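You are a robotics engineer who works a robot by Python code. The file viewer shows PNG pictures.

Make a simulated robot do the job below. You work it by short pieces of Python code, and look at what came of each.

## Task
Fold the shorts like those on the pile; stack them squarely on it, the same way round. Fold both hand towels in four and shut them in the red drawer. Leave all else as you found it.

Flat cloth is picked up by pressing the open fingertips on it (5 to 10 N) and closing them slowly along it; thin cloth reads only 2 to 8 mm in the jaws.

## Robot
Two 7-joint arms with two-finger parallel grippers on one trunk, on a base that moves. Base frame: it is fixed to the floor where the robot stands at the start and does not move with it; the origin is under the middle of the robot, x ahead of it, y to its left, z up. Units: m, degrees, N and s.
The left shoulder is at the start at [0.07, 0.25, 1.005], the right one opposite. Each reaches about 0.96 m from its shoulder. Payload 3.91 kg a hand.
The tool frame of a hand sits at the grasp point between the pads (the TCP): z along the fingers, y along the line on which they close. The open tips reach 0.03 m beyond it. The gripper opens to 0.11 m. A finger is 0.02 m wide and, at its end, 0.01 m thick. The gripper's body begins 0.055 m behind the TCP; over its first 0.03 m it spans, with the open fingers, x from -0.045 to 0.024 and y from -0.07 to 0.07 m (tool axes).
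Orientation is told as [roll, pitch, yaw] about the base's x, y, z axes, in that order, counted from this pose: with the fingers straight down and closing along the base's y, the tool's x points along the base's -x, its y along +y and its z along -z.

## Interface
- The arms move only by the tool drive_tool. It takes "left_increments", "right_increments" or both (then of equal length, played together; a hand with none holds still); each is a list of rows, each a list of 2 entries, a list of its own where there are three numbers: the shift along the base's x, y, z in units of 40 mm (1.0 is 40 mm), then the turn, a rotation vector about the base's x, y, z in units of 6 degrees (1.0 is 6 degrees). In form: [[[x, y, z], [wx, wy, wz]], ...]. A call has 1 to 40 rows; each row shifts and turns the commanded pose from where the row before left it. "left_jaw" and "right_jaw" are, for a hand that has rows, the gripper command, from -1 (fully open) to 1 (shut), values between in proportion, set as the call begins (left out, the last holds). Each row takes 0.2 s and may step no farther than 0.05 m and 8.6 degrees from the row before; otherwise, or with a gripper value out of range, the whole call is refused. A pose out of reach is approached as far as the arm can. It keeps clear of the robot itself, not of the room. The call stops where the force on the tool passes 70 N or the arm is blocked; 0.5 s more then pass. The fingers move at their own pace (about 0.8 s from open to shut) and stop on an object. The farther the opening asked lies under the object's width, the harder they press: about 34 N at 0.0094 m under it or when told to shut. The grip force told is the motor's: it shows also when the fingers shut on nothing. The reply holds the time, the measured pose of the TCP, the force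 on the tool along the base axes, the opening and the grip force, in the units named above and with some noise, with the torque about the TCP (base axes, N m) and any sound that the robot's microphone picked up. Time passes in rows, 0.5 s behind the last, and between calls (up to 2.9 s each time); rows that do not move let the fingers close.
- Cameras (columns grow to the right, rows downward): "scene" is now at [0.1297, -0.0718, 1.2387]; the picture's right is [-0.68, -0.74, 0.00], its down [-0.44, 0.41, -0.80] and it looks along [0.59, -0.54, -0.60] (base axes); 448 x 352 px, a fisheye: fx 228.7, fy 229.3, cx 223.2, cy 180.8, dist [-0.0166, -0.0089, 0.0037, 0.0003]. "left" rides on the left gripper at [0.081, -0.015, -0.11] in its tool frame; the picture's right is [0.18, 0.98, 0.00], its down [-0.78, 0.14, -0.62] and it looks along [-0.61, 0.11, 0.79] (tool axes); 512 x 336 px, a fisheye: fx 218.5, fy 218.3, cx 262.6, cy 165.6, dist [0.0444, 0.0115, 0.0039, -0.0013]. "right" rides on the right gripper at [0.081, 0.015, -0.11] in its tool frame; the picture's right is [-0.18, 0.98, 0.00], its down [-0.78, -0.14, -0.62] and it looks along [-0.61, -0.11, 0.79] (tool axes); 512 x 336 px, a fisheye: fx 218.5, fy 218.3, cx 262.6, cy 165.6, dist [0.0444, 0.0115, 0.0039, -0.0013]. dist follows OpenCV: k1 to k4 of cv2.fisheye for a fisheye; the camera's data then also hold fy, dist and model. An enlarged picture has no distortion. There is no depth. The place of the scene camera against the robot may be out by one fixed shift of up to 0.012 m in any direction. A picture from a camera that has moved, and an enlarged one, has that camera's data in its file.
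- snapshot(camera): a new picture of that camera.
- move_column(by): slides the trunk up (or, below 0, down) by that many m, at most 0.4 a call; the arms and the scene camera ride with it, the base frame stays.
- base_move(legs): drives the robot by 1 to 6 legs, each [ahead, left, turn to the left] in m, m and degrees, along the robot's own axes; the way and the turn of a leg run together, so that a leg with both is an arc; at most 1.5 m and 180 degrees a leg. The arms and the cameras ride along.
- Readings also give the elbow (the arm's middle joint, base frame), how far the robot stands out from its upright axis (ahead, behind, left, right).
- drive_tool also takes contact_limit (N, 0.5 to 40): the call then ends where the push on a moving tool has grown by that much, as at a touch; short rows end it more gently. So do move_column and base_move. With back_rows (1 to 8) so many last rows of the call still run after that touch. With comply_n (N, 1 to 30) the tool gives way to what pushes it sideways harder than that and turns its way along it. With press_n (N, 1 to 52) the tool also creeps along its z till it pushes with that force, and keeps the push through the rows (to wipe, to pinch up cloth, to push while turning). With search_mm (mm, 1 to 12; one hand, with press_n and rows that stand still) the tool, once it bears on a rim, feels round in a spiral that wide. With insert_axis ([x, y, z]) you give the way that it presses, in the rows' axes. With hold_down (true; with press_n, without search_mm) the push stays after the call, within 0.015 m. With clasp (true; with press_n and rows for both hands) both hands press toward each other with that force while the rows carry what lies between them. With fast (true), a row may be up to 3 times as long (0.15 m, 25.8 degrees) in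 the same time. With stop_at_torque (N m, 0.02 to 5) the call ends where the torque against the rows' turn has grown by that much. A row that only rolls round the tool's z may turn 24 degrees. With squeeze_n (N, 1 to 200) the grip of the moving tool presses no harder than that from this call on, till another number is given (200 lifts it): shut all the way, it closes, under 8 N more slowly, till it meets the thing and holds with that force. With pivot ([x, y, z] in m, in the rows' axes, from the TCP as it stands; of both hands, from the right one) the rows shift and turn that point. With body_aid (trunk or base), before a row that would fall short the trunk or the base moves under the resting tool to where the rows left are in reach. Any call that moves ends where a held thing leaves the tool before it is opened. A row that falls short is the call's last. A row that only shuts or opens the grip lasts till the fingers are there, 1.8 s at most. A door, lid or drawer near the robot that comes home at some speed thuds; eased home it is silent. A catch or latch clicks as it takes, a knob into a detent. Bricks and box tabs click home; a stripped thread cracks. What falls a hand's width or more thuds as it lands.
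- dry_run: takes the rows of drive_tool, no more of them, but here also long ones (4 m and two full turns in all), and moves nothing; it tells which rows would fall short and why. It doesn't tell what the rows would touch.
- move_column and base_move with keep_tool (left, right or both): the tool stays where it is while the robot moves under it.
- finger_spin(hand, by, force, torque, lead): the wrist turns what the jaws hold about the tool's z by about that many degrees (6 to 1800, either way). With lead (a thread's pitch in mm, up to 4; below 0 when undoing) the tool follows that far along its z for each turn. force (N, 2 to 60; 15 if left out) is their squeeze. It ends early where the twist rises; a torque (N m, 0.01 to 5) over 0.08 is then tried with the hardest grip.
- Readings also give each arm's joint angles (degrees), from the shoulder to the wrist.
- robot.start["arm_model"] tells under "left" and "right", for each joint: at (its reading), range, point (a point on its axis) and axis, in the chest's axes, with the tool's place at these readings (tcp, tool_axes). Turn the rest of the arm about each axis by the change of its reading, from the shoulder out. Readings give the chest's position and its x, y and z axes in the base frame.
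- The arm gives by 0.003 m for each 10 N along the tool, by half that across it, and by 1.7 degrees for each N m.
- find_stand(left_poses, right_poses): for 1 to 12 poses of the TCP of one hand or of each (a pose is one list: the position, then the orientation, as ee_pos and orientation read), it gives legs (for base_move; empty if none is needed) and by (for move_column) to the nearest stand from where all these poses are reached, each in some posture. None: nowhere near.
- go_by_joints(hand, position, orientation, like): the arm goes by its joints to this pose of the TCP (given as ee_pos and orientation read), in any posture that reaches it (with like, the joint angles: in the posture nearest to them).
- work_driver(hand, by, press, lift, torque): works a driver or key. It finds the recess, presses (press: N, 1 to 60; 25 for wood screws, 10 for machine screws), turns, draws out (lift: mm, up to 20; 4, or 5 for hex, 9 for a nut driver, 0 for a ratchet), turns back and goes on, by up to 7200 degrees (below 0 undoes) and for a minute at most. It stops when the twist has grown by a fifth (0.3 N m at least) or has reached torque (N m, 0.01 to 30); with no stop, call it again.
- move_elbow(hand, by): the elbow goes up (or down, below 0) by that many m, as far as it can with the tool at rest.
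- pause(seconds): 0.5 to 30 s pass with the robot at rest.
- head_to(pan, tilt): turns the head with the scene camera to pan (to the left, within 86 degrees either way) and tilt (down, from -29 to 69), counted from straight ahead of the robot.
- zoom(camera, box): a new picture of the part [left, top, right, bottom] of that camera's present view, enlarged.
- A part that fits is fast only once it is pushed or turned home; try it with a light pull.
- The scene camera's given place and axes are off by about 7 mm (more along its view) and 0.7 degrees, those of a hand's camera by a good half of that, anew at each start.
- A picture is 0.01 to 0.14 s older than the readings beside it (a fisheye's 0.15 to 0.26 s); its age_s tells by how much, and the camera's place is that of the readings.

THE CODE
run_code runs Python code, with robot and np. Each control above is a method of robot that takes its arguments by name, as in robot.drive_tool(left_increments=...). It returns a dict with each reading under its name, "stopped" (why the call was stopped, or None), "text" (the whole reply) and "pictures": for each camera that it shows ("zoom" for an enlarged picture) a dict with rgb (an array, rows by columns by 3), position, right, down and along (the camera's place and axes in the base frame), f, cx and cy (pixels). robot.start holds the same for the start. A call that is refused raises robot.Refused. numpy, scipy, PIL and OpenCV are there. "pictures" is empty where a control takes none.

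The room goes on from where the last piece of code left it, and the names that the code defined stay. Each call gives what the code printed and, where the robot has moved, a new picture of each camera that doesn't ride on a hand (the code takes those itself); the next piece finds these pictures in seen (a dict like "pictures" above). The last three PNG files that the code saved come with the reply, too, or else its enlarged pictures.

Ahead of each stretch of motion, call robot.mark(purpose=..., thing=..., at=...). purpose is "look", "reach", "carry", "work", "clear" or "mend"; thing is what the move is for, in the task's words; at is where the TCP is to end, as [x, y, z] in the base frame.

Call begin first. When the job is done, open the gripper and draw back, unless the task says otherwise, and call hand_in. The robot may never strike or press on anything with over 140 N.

Request:
begin()

```text
The code runs in /workdir/runs/start0.
time: 0.0
left_ee_pos: [0.502, -0.0017, 0.9335]
left_orientation: [0.1, 0.1, 0.3]
left_ft_force: [0.0, 0.0, 0.0]
left_torque: [0.0, 0.0, 0.0]
left_width: 0.11
left_finger_force: 0.0
left_joint angles: [100.7, 19.4, -84.3, 103.1, 101.9, -96.6, 85.2]
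left_elbow: [0.4469, 0.364, 1.0788]
right_ee_pos: [0.3766, -0.5565, 0.9015]
right_orientation: [0.0, 0.0, 0.0]
right_ft_force: [0.0, 0.0, 0.0]
right_torque: [0.0, 0.0, 0.0]
right_width: 0.11
right_finger_force: 0.1
right_joint angles: [25.1, 116.3, -29.7, 116.7, 110.4, -77.7, 12.2]
right_elbow: [0.014, -0.6128, 1.1651]
trunk travel left (down, up): [-0.44, 0.5]
robot x, y, heading: [-0.0032, 0.0018, -0.0]
stands out: [0.55, 0.29, 0.43, 0.69]
chest position: [0.0031, -0.0017, 1.0051]
chest axes: [[1.0, 0.0001, -0.0029], [-0.0001, 1.0, 0.0017], [0.0029, -0.0017, 1.0]]
head pan, tilt: [-42.5, 36.7]
at 0 s; pictures: scene
```

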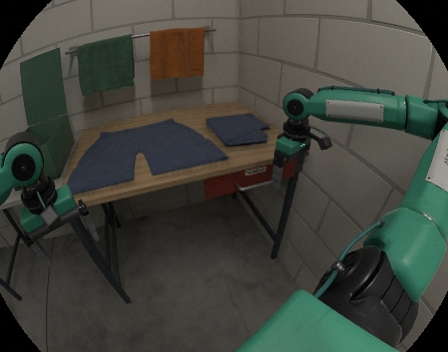

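```python
from PIL import Image
import cv2, json
print(robot.start.keys())
p=robot.start['pictures']['scene']
print({k:v for k,v in p.items() if k!='rgb'})
print(json.dumps(robot.start['arm_model']))
Image.fromarray(p['rgb']).resize((1344,1056),Image.LANCZOS).save('s0.png')
z=robot.zoom(camera='scene',box=[50,90,250,220])
print(z.keys())
zz=z['pictures']['zoom']
print({k:v for k,v in zz.items() if k!='rgb'}, zz['rgb'].shape)
Image.fromarray(zz['rgb']).save('z1.png')
z2=robot.zoom(camera='scene',box=[190,100,300,200])
Image.fromarray(z2['pictures']['zoom']['rgb']).save('z2.png')
```

```text
dict_keys(['stopped', 'text', 'time', 'left_ee_pos', 'left_orientation', 'left_ft_force', 'left_torque', 'left_width', 'left_finger_force', 'left_joint angles', 'left_elbow', 'right_ee_pos', 'right_orientation', 'right_ft_force', 'right_torque', 'right_width', 'right_finger_force', 'right_joint angles', 'right_elbow', 'trunk travel left (down, up)', 'robot x, y, heading', 'stands out', 'chest position', 'chest axes', 'head pan, tilt', 'pictures', 'arm_model'])
{'position': array([ 0.1297, -0.0718,  1.2387]), 'right': array([-6.755e-01, -7.373e-01,  7.000e-04]), 'down': array([-0.443 ,  0.4051, -0.7998]), 'along': array([ 0.5894, -0.5406, -0.6003]), 'f': 228.7, 'cx': 223.2, 'cy': 180.8, 'fy': 229.3, 'dist': array([-0.0166, -0.0089,  0.0037,  0.0003]), 'model': 'fisheye', 'age_s': 0.242}
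{"left": {"at": [100.73, 19.37, -84.33, 103.07, 101.94, -96.6, 85.15], "range": [[-66.0, 170.0], [-23.0, 147.0], [-147.0, 147.0], [2.0, 144.0], [-164.0, 164.0], [-115.0, 115.0], [-172.0, 172.0]], "point": [[0.0671, 0.1761, 0.0002], [0.0671, 0.2517, 0.0001], [0.1782, 0.2915, 0.0214], [0.4437, 0.3657, 0.0745], [0.4736, 0.2508, 0.0924], [0.4957, 0.0019, 0.1218], [0.4959, 0.0018, 0.0668]], "axis": [[0.0, -1.0, 0.0017], [-0.1891, 0.0017, 0.982], [-0.9264, -0.3319, -0.1779], [0.2203, -0.0948, -0.9708], [-0.0878, 0.9893, -0.1165], [-0.996, -0.089, -0.0043], [-0.0044, 0.0012, 1.0]], "slides": [false, false, false, false, false, false, false], "tcp": [0.4965, 0.0016, -0.0682], "tool_axes": [[-1.0, -0.0045, -0.0044], [-0.0045, 1.0, -0.0012], [0.0044, -0.0012, -1.0]]}, "right": {"at": [25.08, 116.3, -29.74, 116.7, 110.39, -77.68, 12.21], "range": [[-66.0, 170.0], [-23.0, 147.0], [-147.0, 147.0], [2.0, 144.0], [-164.0, 164.0], [-115.0, 115.0], [-172.0, 172.0]], "point": [[0.0671, -0.1727, 0.0008], [0.0671, -0.2483, 0.0009], [0.0444, -0.3558, 0.0492], [0.011, -0.611, 0.1612], [0.1296, -0.6046, 0.1434], [0.3701, -0.5527, 0.0908], [0.3704, -0.5529, 0.0358]], "axis": [[0.0, -1.0, 0.0017], [-0.9045, -0.0007, -0.4265], [-0.1889, -0.8958, 0.4022], [0.1167, 0.3862, 0.915], [0.9559, 0.2062, -0.209], [0.2118, -0.9773, 0.0048], [0.0054, -0.0037, -1.0]], "slides": [false, false, false, false, false, false, false], "tcp": [0.3711, -0.5534, -0.0992], "tool_axes": [[-1.0, -0.0003, -0.0054], [-0.0003, 1.0, -0.0037], [0.0054, -0.0037, -1.0]]}}
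dict_keys(['stopped', 'text', '1.67 times; it has an f, cx and cy of its own', 'pictures'])
{'position': array([ 0.1297, -0.0718,  1.2387]), 'right': array([-6.755e-01, -7.373e-01,  7.000e-04]), 'down': array([-0.443 ,  0.4051, -0.7998]), 'along': array([ 0.5894, -0.5406, -0.6003]), 'f': 382.3, 'cx': 400.1, 'cy': 286.2, 'age_s': 0.242} (448, 448, 3)
at 0 s; pictures: s0.png, z1.png, z2.png
```

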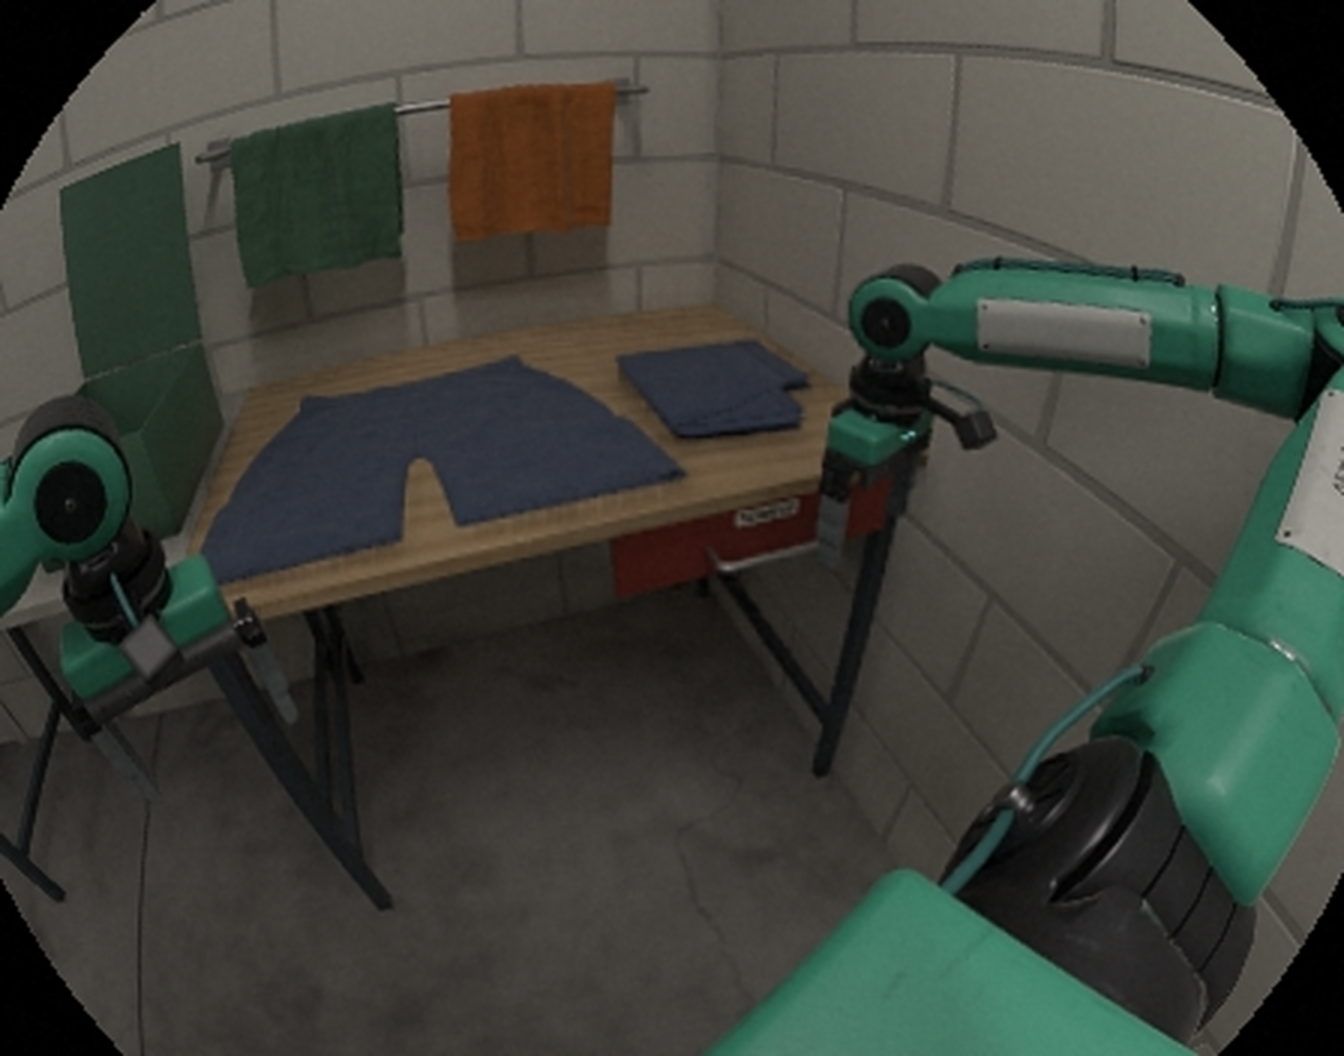

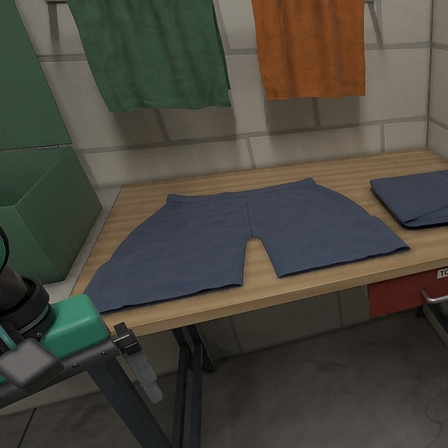

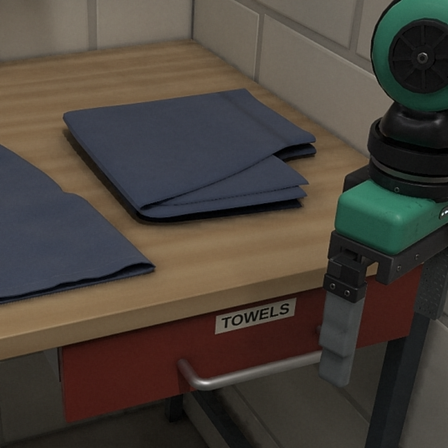

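```python
def zoom(cam,box,name=None,scale=2):
    z=robot.zoom(camera=cam,box=[int(b) for b in box])['pictures']['zoom']
    if name:
        im=Image.fromarray(z['rgb']); im=im.resize((im.width*scale,im.height*scale),Image.LANCZOS); im.save(name)
    return z
zp=zoom('scene',[200,100,276,160],'zp.png')
zs=zoom('scene',[62,110,150,198],'zs1.png')
zt=zoom('scene',[60,10,220,110],'zt.png')
for z in (zp,zs,zt): print({k:v for k,v in z.items() if k!='rgb'})
```

```text
{'position': array([ 0.1297, -0.0718,  1.2387]), 'right': array([-6.755e-01, -7.373e-01,  7.000e-04]), 'down': array([-0.443 ,  0.4051, -0.7998]), 'along': array([ 0.5894, -0.5406, -0.6003]), 'f': 1268.6, 'cx': 135.1, 'cy': 520.2, 'age_s': 0.242}
{'position': array([ 0.1297, -0.0718,  1.2387]), 'right': array([-6.755e-01, -7.373e-01,  7.000e-04]), 'down': array([-0.443 ,  0.4051, -0.7998]), 'along': array([ 0.5894, -0.5406, -0.6003]), 'f': 782.8, 'cx': 708.3, 'cy': 342.9, 'age_s': 0.242}
{'position': array([ 0.1297, -0.0718,  1.2387]), 'right': array([-6.755e-01, -7.373e-01,  7.000e-04]), 'down': array([-0.443 ,  0.4051, -0.7998]), 'along': array([ 0.5894, -0.5406, -0.6003]), 'f': 370.0, 'cx': 453.2, 'cy': 519.5, 'age_s': 0.242}
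at 0 s; pictures: zp.png, zs1.png, zt.png
```

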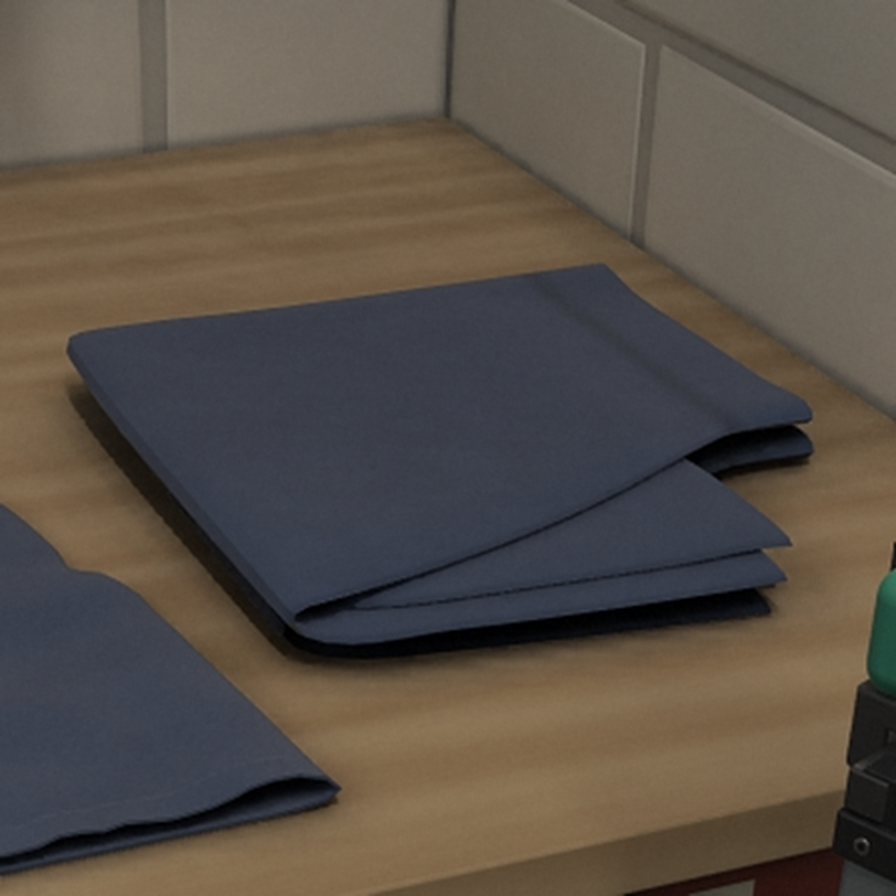

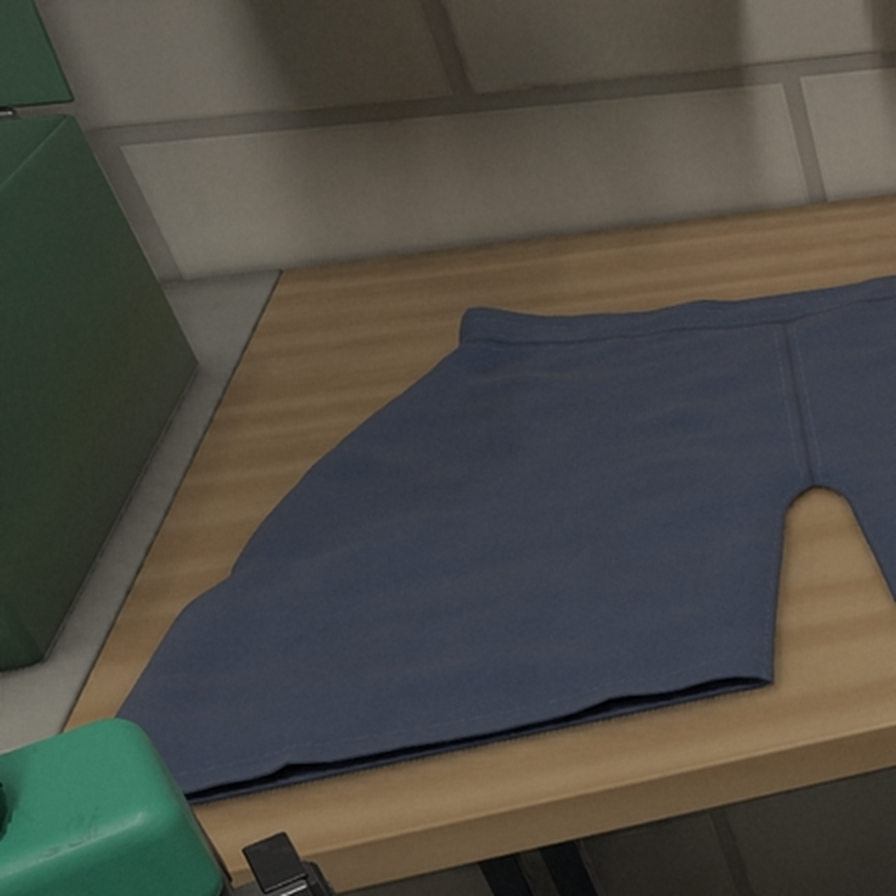

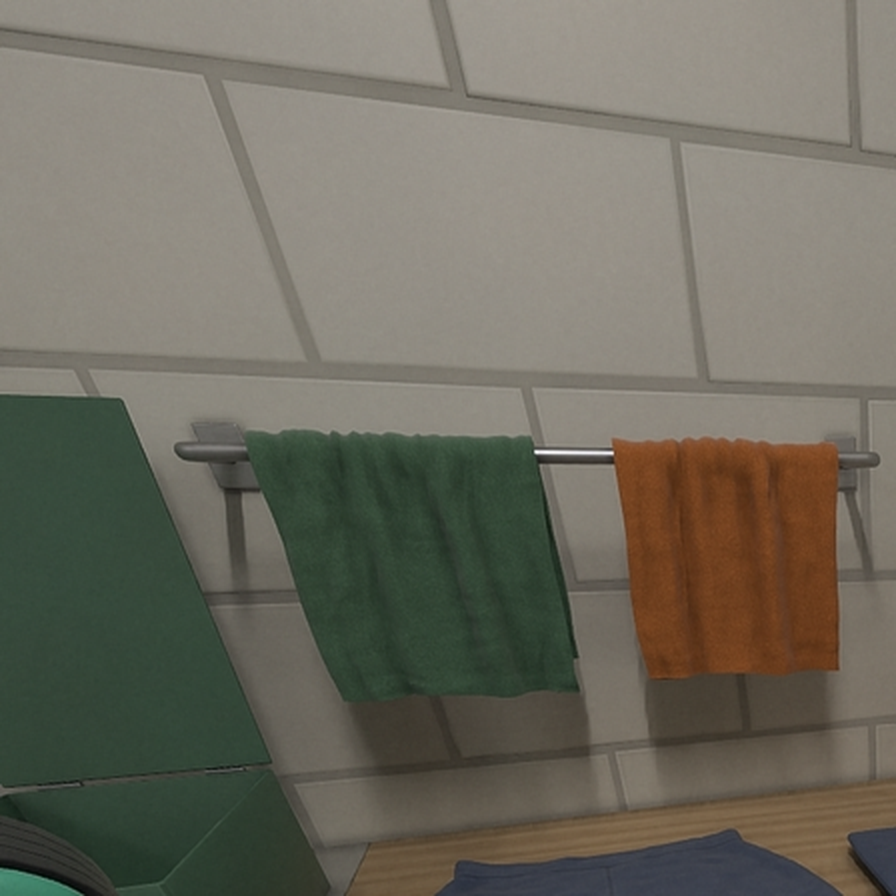

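```python
np.set_printoptions(precision=4,suppress=True,linewidth=160)
def ray(p,u,v):
    x=(u-p['cx'])/p['f']; y=(v-p['cy'])/p.get('fy',p['f'])
    if p.get('model')=='fisheye':
        td=np.hypot(x,y); k=p['dist']; t=td
        for _ in range(20):
            f=t*(1+k[0]*t**2+k[1]*t**4+k[2]*t**6+k[3]*t**8)-td
            df=1+3*k[0]*t**2+5*k[1]*t**4+7*k[2]*t**6+9*k[3]*t**8
            t-=f/df
        s=np.sin(t)/td if td>1e-9 else 1
        d=np.array([x*s,y*s,np.cos(t)])
    else: d=np.array([x,y,1.])
    d=d[0]*np.array(p['right'])+d[1]*np.array(p['down'])+d[2]*np.array(p['along'])
    return d/np.linalg.norm(d)
def hit(p,u,v,z):
    d=ray(p,u,v); o=np.array(p['position']); return o+d*(z-o[2])/d[2]
def hitpl(p,u,v,n,c):
    d=ray(p,u,v); o=np.array(p['position']); n=np.array(n); return o+d*(c-n@o)/(n@d)
def proj(p,P):
    P=np.asarray(P,float); q=P-np.array(p['position'])
    x=q@np.array(p['right']); y=q@np.array(p['down']); z=q@np.array(p['along'])
    if p.get('model')=='fisheye':
        r=np.hypot(x,y); t=np.arctan2(r,z); k=p['dist']
        td=t*(1+k[0]*t**2+k[1]*t**4+k[2]*t**6+k[3]*t**8); s=td/np.maximum(r,1e-9)
        return np.stack([p['cx']+p['f']*x*s,p['cy']+p['fy']*y*s],-1)
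    return np.stack([p['cx']+p['f']*x/z,p['cy']+p['f']*y/z],-1)
def tri(obs):
    A=np.zeros((3,3));b=np.zeros(3)
    for p,u,v in obs:
        d=ray(p,u,v);M=np.eye(3)-np.outer(d,d);A+=M;b+=M@np.array(p['position'])
    X=np.linalg.solve(A,b)
    return X,[round(float(np.linalg.norm(np.cross(X-np.array(p['position']),ray(p,u,v)))),4) for p,u,v in obs]
p0=robot.start['pictures']['scene']
for n,(u,v) in dict(footR=(822,774),footL=(386,908),footLb=(357,682),footRb=(704,596),wallfloor=(600,620),wallfloor2=(400,660),wr=(880,835),wr2=(1000,940)).items():
    print(n,hit(p0,u/3,v/3,0))
for zt_ in (0.7,0.75,0.8):
  print(zt_)
  for n,(u,v) in dict(backR=(714,306),backL=(247,390),frontmid=(600,515),frontL=(260,600),frontR=(925,452)).items():
    print(n,hit(p0,u/3,v/3,zt_))
```

```text
footR [ 0.5097 -0.8683  0.    ]
footL [0.8456 0.0212 0.    ]
footLb [ 1.4475 -0.2013  0.    ]
footRb [ 1.1031 -1.0923  0.    ]
wallfloor [ 1.2193 -0.8228  0.    ]
wallfloor2 [ 1.4438 -0.3313  0.    ]
wr [ 0.3201 -0.8324  0.    ]
wr2 [-0.0239 -0.7967 -0.    ]
0.7
backR [ 1.3396 -1.3388  0.7   ]
backL [ 1.7838 -0.2212  0.7   ]
frontmid [ 0.7703 -0.5283  0.7   ]
frontL [ 0.9333 -0.0672  0.7   ]
frontR [ 0.5538 -1.05    0.7   ]
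0.75
backR [ 1.2273 -1.2212  0.75  ]
backL [ 1.6303 -0.2073  0.75  ]
frontmid [ 0.7109 -0.486   0.75  ]
frontL [ 0.8588 -0.0677  0.75  ]
frontR [ 0.5145 -0.9592  0.75  ]
0.8
backR [ 1.115  -1.1036  0.8   ]
backL [ 1.4768 -0.1935  0.8   ]
frontmid [ 0.6514 -0.4436  0.8   ]
frontL [ 0.7842 -0.0681  0.8   ]
frontR [ 0.4751 -0.8684  0.8   ]
at 0 s; pictures: none, as the robot has not moved
```

```python
def snap(cam,name=None,scale=2):
    r=robot.snapshot(camera=cam); p=r['pictures'][cam]
    if name:
        im=Image.fromarray(p['rgb']); im=im.resize((im.width*scale,im.height*scale),Image.LANCZOS); im.save(name)
    return p
pl0=snap('left','l0.png'); pr0=snap('right','r0.png')
zf=zoom('scene',[200,150,400,350],'zf.png')
for z in (pl0,pr0): print({k:v for k,v in z.items() if k!='rgb'})
```

```text
{'position': array([ 0.4203, -0.0169,  1.045 ]), 'right': array([-0.1825,  0.9832,  0.0018]), 'down': array([0.7761, 0.143 , 0.6141]), 'along': array([ 0.6036,  0.1134, -0.7892]), 'f': 218.5, 'cx': 262.6, 'cy': 165.6, 'fy': 218.3, 'dist': array([ 0.0444,  0.0115,  0.0039, -0.0013]), 'model': 'fisheye', 'age_s': 0.206}
{'position': array([ 0.2952, -0.542 ,  1.0116]), 'right': array([ 0.1781,  0.9841, -0.001 ]), 'down': array([ 0.776 , -0.1398,  0.615 ]), 'along': array([ 0.605 , -0.1103, -0.7886]), 'f': 218.5, 'cx': 262.6, 'cy': 165.6, 'fy': 218.3, 'dist': array([ 0.0444,  0.0115,  0.0039, -0.0013]), 'model': 'fisheye', 'age_s': 0.18}
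at 0 s; pictures: l0.png, r0.png, zf.png
```

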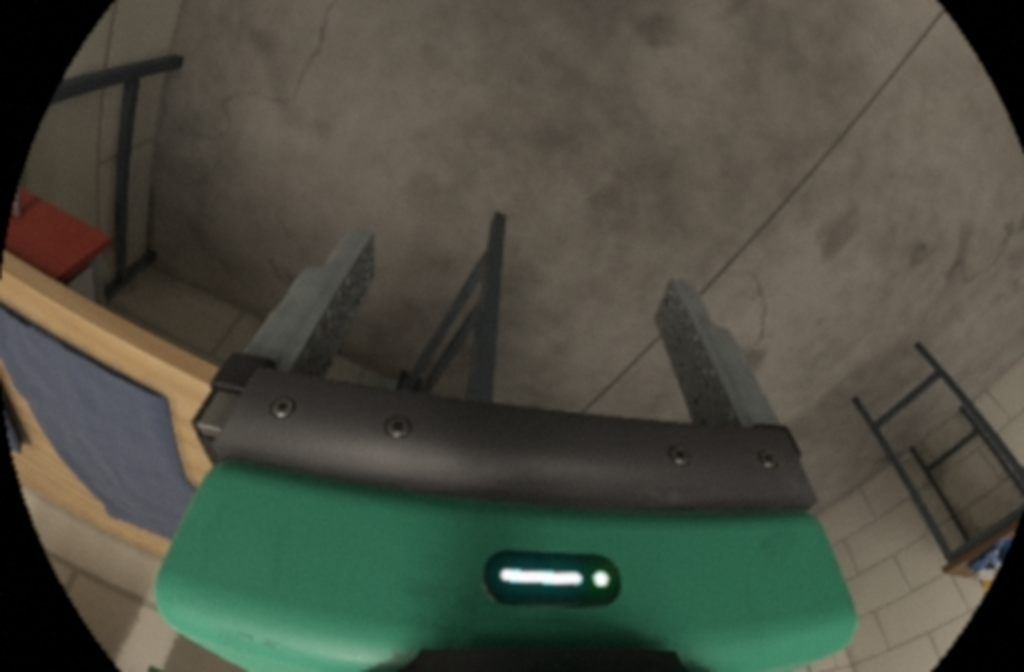

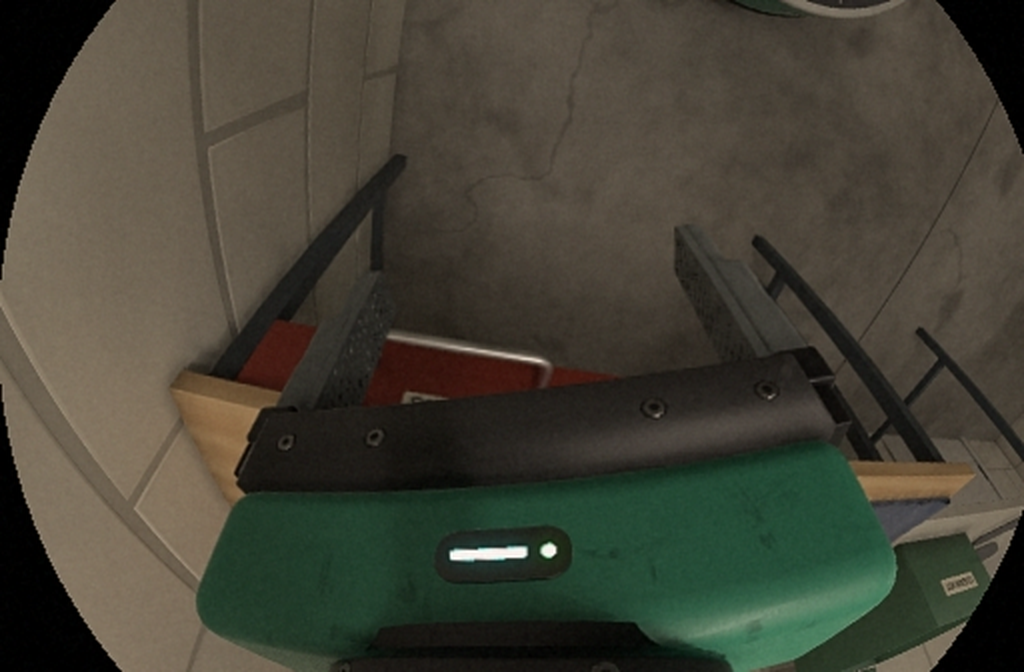

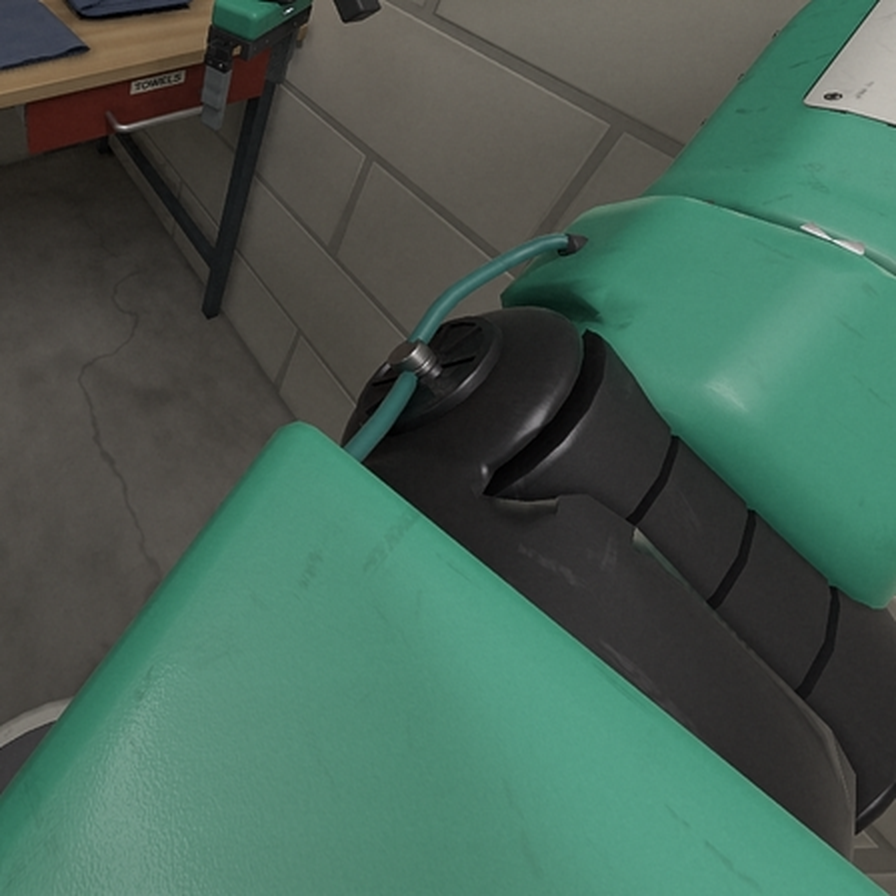

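```python
print('hem inner R',tri([(p0,457/3,524/3),(pl0,168/2,402/2)]))
print('drawer LL',tri([(p0,618/3,597/3),(pl0,111/2,241/2)]))
print('footR',tri([(p0,822/3,774/3),(pl0,180/2,61/2),(pr0,402/2,158/2)]))
print('footL',tri([(p0,386/3,908/3),(pl0,499/2,214/2),(pr0,756/2,240/2)]))
print('handle L',tri([(p0,720/3,568/3),(pr0,547/2,362/2)]))
for zt_ in (0.76,0.78,0.8):
    print(zt_,'FR',hit(pr0,172/2,388/2,zt_),'FL',hit(pr0,972/2,476/2,zt_), 'hem L',hit(pr0,949/2,502/2,zt_))
for u,v in ((410,0),(400,80),(392,150)): print(hit(pr0,u/2,v/2,0))
for u,v in ((230,325),(275,388),(298,422)): print(hit(zf,u/2,v/2,0))
```

```text
hem inner R (array([ 0.731 , -0.3023,  0.8201]), [0.0051, 0.0051])
drawer LL (array([ 0.6424, -0.4541,  0.6868]), [0.0077, 0.0077])
footR (array([ 0.5153, -0.8805, -0.0059]), [0.0075, 0.0118, 0.0062])
footL (array([ 0.8731,  0.0101, -0.028 ]), [0.0167, 0.0117, 0.0124])
handle L (array([ 0.5809, -0.5723,  0.6943]), [0.0007, 0.0007])
0.76 FR [ 0.4968 -0.9506  0.76  ] FL [0.9486 0.1433 0.76  ] hem L [1.0376 0.1436 0.76  ]
0.78 FR [ 0.4808 -0.9181  0.78  ] FL [0.8966 0.0888 0.78  ] hem L [0.9786 0.0891 0.78  ]
0.8 FR [ 0.4648 -0.8856  0.8   ] FL [0.8447 0.0343 0.8   ] hem L [0.9195 0.0346 0.8   ]
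[ 0.1649 -0.7639  0.    ]
[ 0.3294 -0.8302  0.    ]
[ 0.4828 -0.8957  0.    ]
[ 0.4626 -0.8777  0.    ]
[ 0.3078 -0.8236  0.    ]
[ 0.2368 -0.7962  0.    ]
at 0 s; pictures: none, as the robot has not moved
```

```python
TH=np.radians(-22.0)
def Rz(t): return np.array([[np.cos(t),-np.sin(t),0],[np.sin(t),np.cos(t),0],[0,0,1]])
def W(a,l=None,z=None):
    v=np.array(a if l is None else [a,l,z],float); return v@Rz(TH).T
def T(P): return np.asarray(P,float)@Rz(TH)
from PIL import ImageDraw
def ortho(pics,z,ar=(0.7,1.5),lr=(-0.7,0.45),res=0.001,name='o.png',grid=0.1,gain=1.3,pts=None):
    if isinstance(pics,dict): pics=[pics]
    A=np.arange(ar[1],ar[0],-res); L=np.arange(lr[1],lr[0],-res)
    LL,AA=np.meshgrid(L,A); P=W(np.stack([AA,LL,np.full_like(AA,z)],-1))
    out=np.zeros(AA.shape+(3,),np.uint8)
    for p in pics:
        uv=proj(p,P).astype(np.float32); h,w=p['rgb'].shape[:2]
        ok=(uv[...,0]>=0)&(uv[...,0]<=w-1)&(uv[...,1]>=0)&(uv[...,1]<=h-1)&(((P-np.array(p['position']))@np.array(p['along']))>-0.05)
        im=cv2.remap(np.ascontiguousarray(p['rgb']),uv[...,0],uv[...,1],cv2.INTER_CUBIC)
        out[ok]=im[ok]
    out=np.clip(out.astype(float)*gain,0,255).astype(np.uint8)
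    im=Image.fromarray(out); d=ImageDraw.Draw(im,'RGBA')
    if grid:
        for a in np.arange(np.ceil(ar[0]/grid)*grid,ar[1],grid):
            y=(ar[1]-a)/res; d.line([(0,y),(im.width,y)],fill=(255,255,0,70)); d.text((2,y),'%.2f'%a,fill=(255,255,0,255))
        for l in np.arange(np.ceil(lr[0]/grid)*grid,lr[1],grid):
            x=(lr[1]-l)/res; d.line([(x,0),(x,im.height)],fill=(255,255,0,70)); d.text((x+2,2),'%.2f'%l,fill=(255,255,0,255))
    if pts is not None:
        for q in pts:
            x=(lr[1]-q[1])/res; y=(ar[1]-q[0])/res; d.ellipse([x-3,y-3,x+3,y+3],outline=(255,0,0,255))
    if name: im.save(name)
    return out
ortho([p0,zz,zs,zp],0.81,name='o.png')
```

```text
at 0 s; pictures: o.png
```

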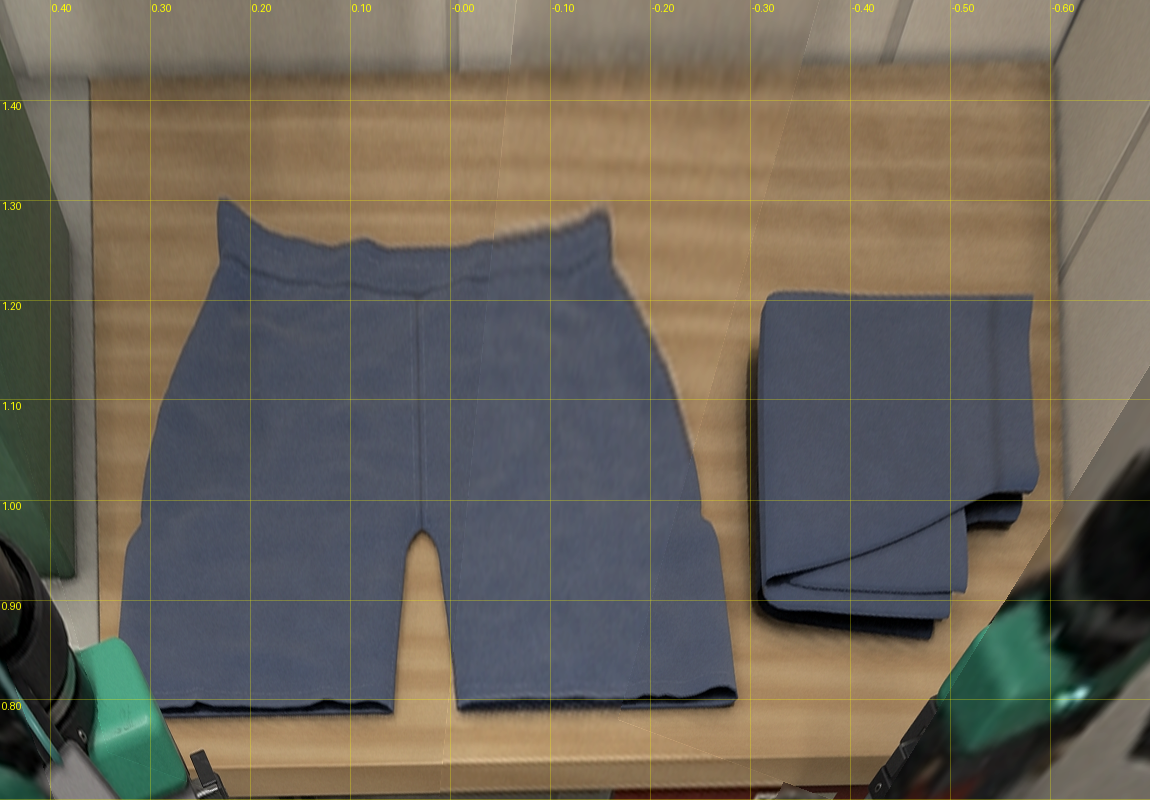

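```python
from scipy.spatial.transform import Rotation as Ro, Slerp
from scipy.optimize import least_squares
AM=robot.start['arm_model']
R0=np.diag([-1.,1,-1])
def ori2R(o): return Ro.from_euler('xyz',o,degrees=True).as_matrix()@R0
def R2ori(R): return Ro.from_matrix(R@R0.T).as_euler('xyz',degrees=True)
def fk(h,q):
    m=AM[h]; R=np.eye(3); t=np.zeros(3); pts=[]
    for i in range(7):
        p=np.array(m['point'][i]); ax=np.array(m['axis'][i]); ax=ax/np.linalg.norm(ax)
        pts.append(R@p+t)
        Ri=Ro.from_rotvec(ax*np.radians(q[i]-m['at'][i])).as_matrix()
        t=t+R@(p-Ri@p); R=R@Ri
    return R@np.array(m['tcp'])+t, R@np.array(m['tool_axes']).T, np.array(pts)
print(fk('left',AM['left']['at'])[1], ori2R(robot.start['left_orientation']))
def ik(h,P,R,q0,w=0.002):
    rg=np.array(AM[h]['range'])
    def f(q):
        p,r,_=fk(h,q)
        return np.r_[(p-P),0.2*Ro.from_matrix(r@R.T).as_rotvec(),w*np.radians(q-q0)]
    s=least_squares(f,np.clip(q0,rg[:,0]+2.1,rg[:,1]-2.1),bounds=(rg[:,0]+2,rg[:,1]-2))
    return s.x,np.linalg.norm(s.fun[:6])
# the robot's own body in the pictures
zb=zoom('scene',[224,200,448,352],'zb.png')
print(hit(zf,300/2,422/2,1.08),hit(zf,0,790/2,1.08),hit(zf,896/2,896/2,1.08))
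for u,v in ((730,0),(800,15),(860,15),(905,0)): print('base rim',hit(pr0,u/2,v/2,0.2),hit(pr0,u/2,v/2,0.3))
print(hit(zf,0,725/2,0.2),hit(zf,60/2,700/2,0.2),hit(zf,0,725/2,0.3),hit(zf,60/2,700/2,0.3))
def pose(a,l,z,yaw=0,roll=0,pitch=0): return list(W(a,l,z))+[roll,pitch,yaw-22]
print(robot.find_stand(left_poses=[pose(1.24,-0.14,0.84),pose(1.24,0.2,0.85)],right_poses=[pose(0.82,-0.26,0.84),pose(0.82,0.32,0.85)])['text'])
print(robot.find_stand(right_poses=[pose(1.24,-0.14,0.84),pose(1.24,0.2,0.85)],left_poses=[pose(0.82,-0.26,0.84),pose(0.82,0.32,0.85)])['text'])
```

```text
[[-1.     -0.0045  0.0044]
 [-0.0045  1.     -0.0012]
 [-0.0044 -0.0012 -1.    ]] [[-1.     -0.0052 -0.0018]
 [-0.0052  1.      0.0017]
 [ 0.0017  0.0017 -1.    ]]
[ 0.1431 -0.165   1.08  ] [ 0.1457 -0.0688  1.08  ] [ 0.0388 -0.169   1.08  ]
base rim [ 0.2663 -0.1782  0.2   ] [ 0.2699 -0.223   0.3   ]
base rim [ 0.2916 -0.037   0.2   ] [ 0.2921 -0.0992  0.3   ]
base rim [0.2846 0.1012 0.2   ] [0.2859 0.022  0.3   ]
base rim [0.2455 0.2155 0.2   ] [0.2517 0.1222 0.3   ]
[ 0.2762 -0.0836  0.2   ] [ 0.2427 -0.1524  0.2   ] [ 0.2621 -0.0825  0.3   ] [ 0.2318 -0.1446  0.3   ]
legs: None
by: None
legs: [[0.6, -0.225, 0.0], [0.0, 0.0, 60.0]]
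by: 0.1
at 0 s; pictures: scene, zb.png
```

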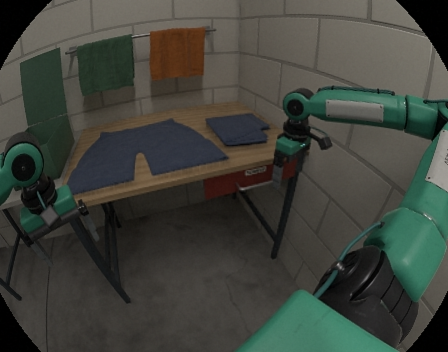

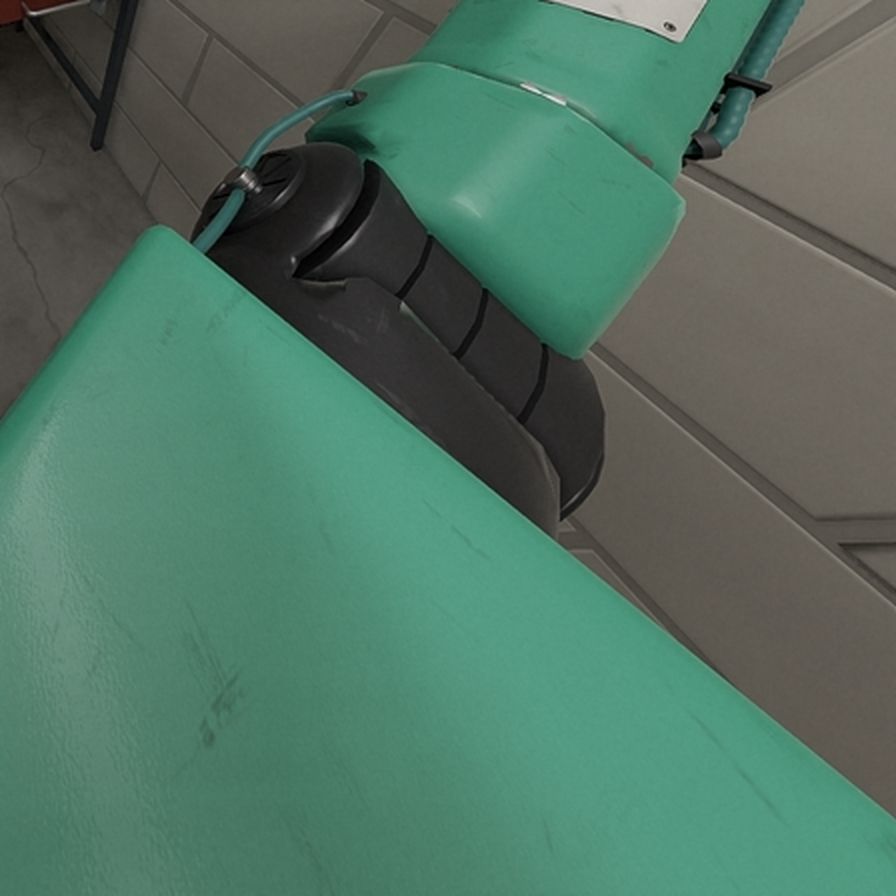

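```python
last=None
def show(r,full=False):
    global last
    last=r
    print('t',r['time'],'stopped',r['stopped'])
    for h in ('left','right'):
        o=np.array(r[h+'_orientation'])
        print(h,'T',T(r[h+'_ee_pos']),'ori',o,'F',r[h+'_ft_force'],'w',r[h+'_width'],'g',r[h+'_finger_force'],'elb',T(r[h+'_elbow']),'q',r[h+'_joint angles'])
    b=r['robot x, y, heading']; print('base',T([b[0],b[1],0])[:2],b[2]+22,'chest z',r['chest position'][2],'out',r['stands out'])
    ex=[l for l in r['text'].split('\n') if not any(l.startswith(k) for k in ('time','left_','right_','trunk travel','robot x','stands out','chest','head pan'))]
    if ex: print(ex)
    return r
robot.mark(purpose='look',thing='the table with the shorts',at=[0.502,-0.002,1.134])
r=show(robot.move_column(by=0.2))
r=show(robot.head_to(pan=-12,tilt=36))
p1=snap('scene','s1.png',3)
```

```text
t 3.0 stopped None
left T [0.4662 0.186  1.1323] ori [0.2 0.2 0.3] F [-0.1, 0.0, 0.2] w 0.11 g 0.0 elb [0.2782 0.505  1.2792] q [100.8, 19.4, -84.5, 103.2, 102.0, -96.5, 85.2]
right T [ 0.5583 -0.3754  1.1002] ori [0.1 0.1 0. ] F [0.2, -0.1, -0.1] w 0.11 g 0.0 elb [ 0.2435 -0.5627  1.365 ] q [25.0, 116.3, -29.8, 116.6, 110.4, -77.6, 12.1]
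base [-0.0036  0.0005] 22.0 chest z 1.2046 out [0.55, 0.29, 0.43, 0.69]
t 4.4 stopped None
left T [0.4661 0.1863 1.133 ] ori [0.2 0.1 0.3] F [0.1, 0.0, 0.4] w 0.11 g 0.2 elb [0.2782 0.505  1.2792] q [100.8, 19.4, -84.4, 103.1, 102.0, -96.5, 85.2]
right T [ 0.5579 -0.3749  1.1016] ori [0.  0.1 0. ] F [-0.2, -0.1, -0.3] w 0.11 g 0.1 elb [ 0.2427 -0.5632  1.365 ] q [25.0, 116.3, -29.7, 116.7, 110.5, -77.7, 12.2]
base [-0.0036  0.0005] 22.0 chest z 1.2046 out [0.55, 0.29, 0.43, 0.69]
at 4 s; pictures: scene, s1.png
```

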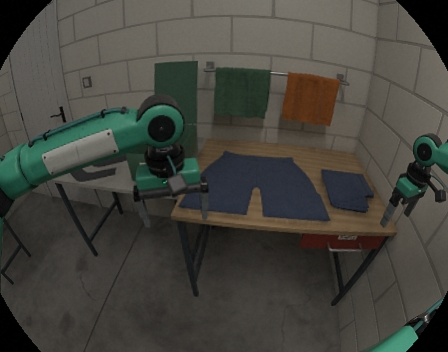

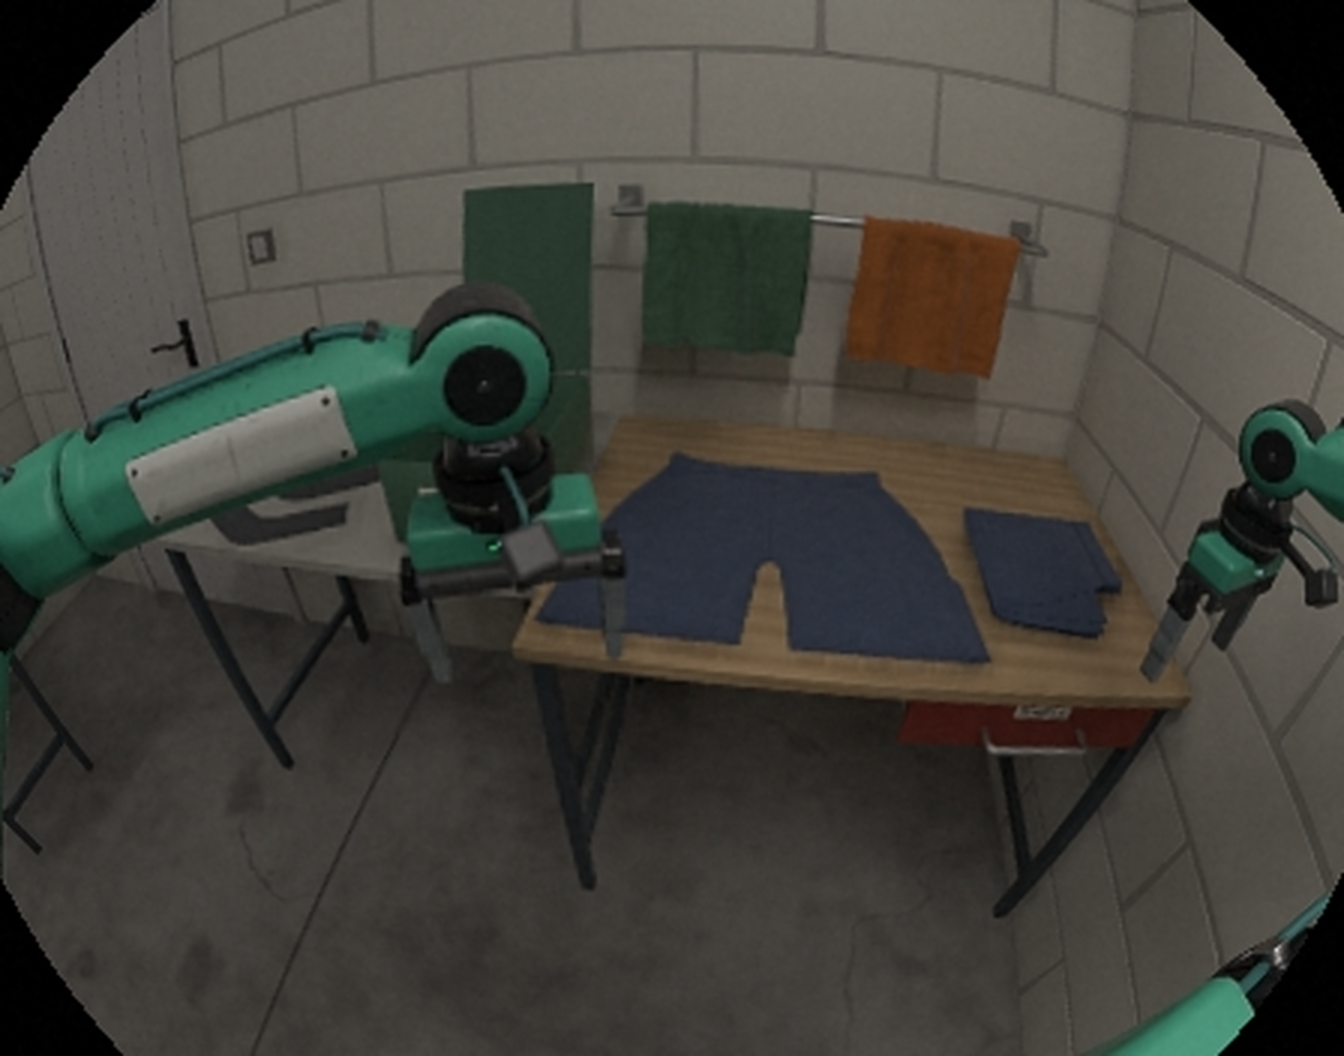

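```python
print({k:v for k,v in p1.items() if k!='rgb'})
z1a=zoom('scene',[305,155,385,225],'a.png')
z1b=zoom('scene',[40,110,170,210],'b.png')
z1c=zoom('scene',[195,50,360,140],'c.png')
z1s=zoom('scene',[165,135,340,235])
for n,(a,b) in dict(backL=((247,390),(619,418)),backR=((714,306),(1066,458)),hemR=((686,474),(990,661)),hemRi=((457,524),(790,649)),hemLi=((402,541),(741,644)),crotch=((420,458),(769,561)),
   railL=((197,159),(612,211)),railR=((648,90),(1046,252)),lidTR=((180,143),(593,183)),gBR=((402,256),(794,356)),oBL=((456,240),(847,357)),oBR=((610,225),(990,378)),footL=((386,908),(590,888)),footR=((822,774),(998,915))).items():
    X,e=tri([(p0,a[0]/3,a[1]/3),(p1,b[0]/3,b[1]/3)]); print(n,T(X),e)
```

```text
{'position': array([ 0.1558, -0.024 ,  1.4399]), 'right': array([-0.2074, -0.9783, -0.0011]), 'down': array([-0.5762,  0.123 , -0.808 ]), 'along': array([ 0.7906, -0.167 , -0.5892]), 'f': 228.7, 'cx': 223.2, 'cy': 180.8, 'fy': 229.3, 'dist': array([-0.0166, -0.0089,  0.0037,  0.0003]), 'model': 'fisheye', 'age_s': 0.241}
backL [1.448  0.376  0.7978] [0.0003, 0.0003]
backR [ 1.5665 -0.6647  0.7607] [0.005, 0.005]
hemR [ 0.8259 -0.2949  0.7954] [0.001, 0.001]
hemRi [ 0.8013 -0.0081  0.8075] [0.0008, 0.0008]
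hemLi [0.8156 0.0586 0.7922] [0.0022, 0.0022]
crotch [1.0097 0.0298 0.7901] [0.0009, 0.0009]
railL [1.315  0.3413 1.2652] [0.0003, 0.0003]
railR [ 1.3699 -0.4318  1.2636] [0.0025, 0.0025]
lidTR [1.4081 0.3995 1.3066] [0.0012, 0.0012]
gBR [1.3176 0.0173 1.0152] [0.0005, 0.0005]
oBL [ 1.3011 -0.0756  1.0295] [0.0004, 0.0004]
oBR [ 1.3186 -0.3462  1.019 ] [0.0011, 0.0011]
footL [0.7587 0.323  0.0399] [0.0035, 0.0035]
footR [ 0.8174 -0.6314 -0.037 ] [0.0005, 0.0005]
at 4 s; pictures: a.png, b.png, c.png
```

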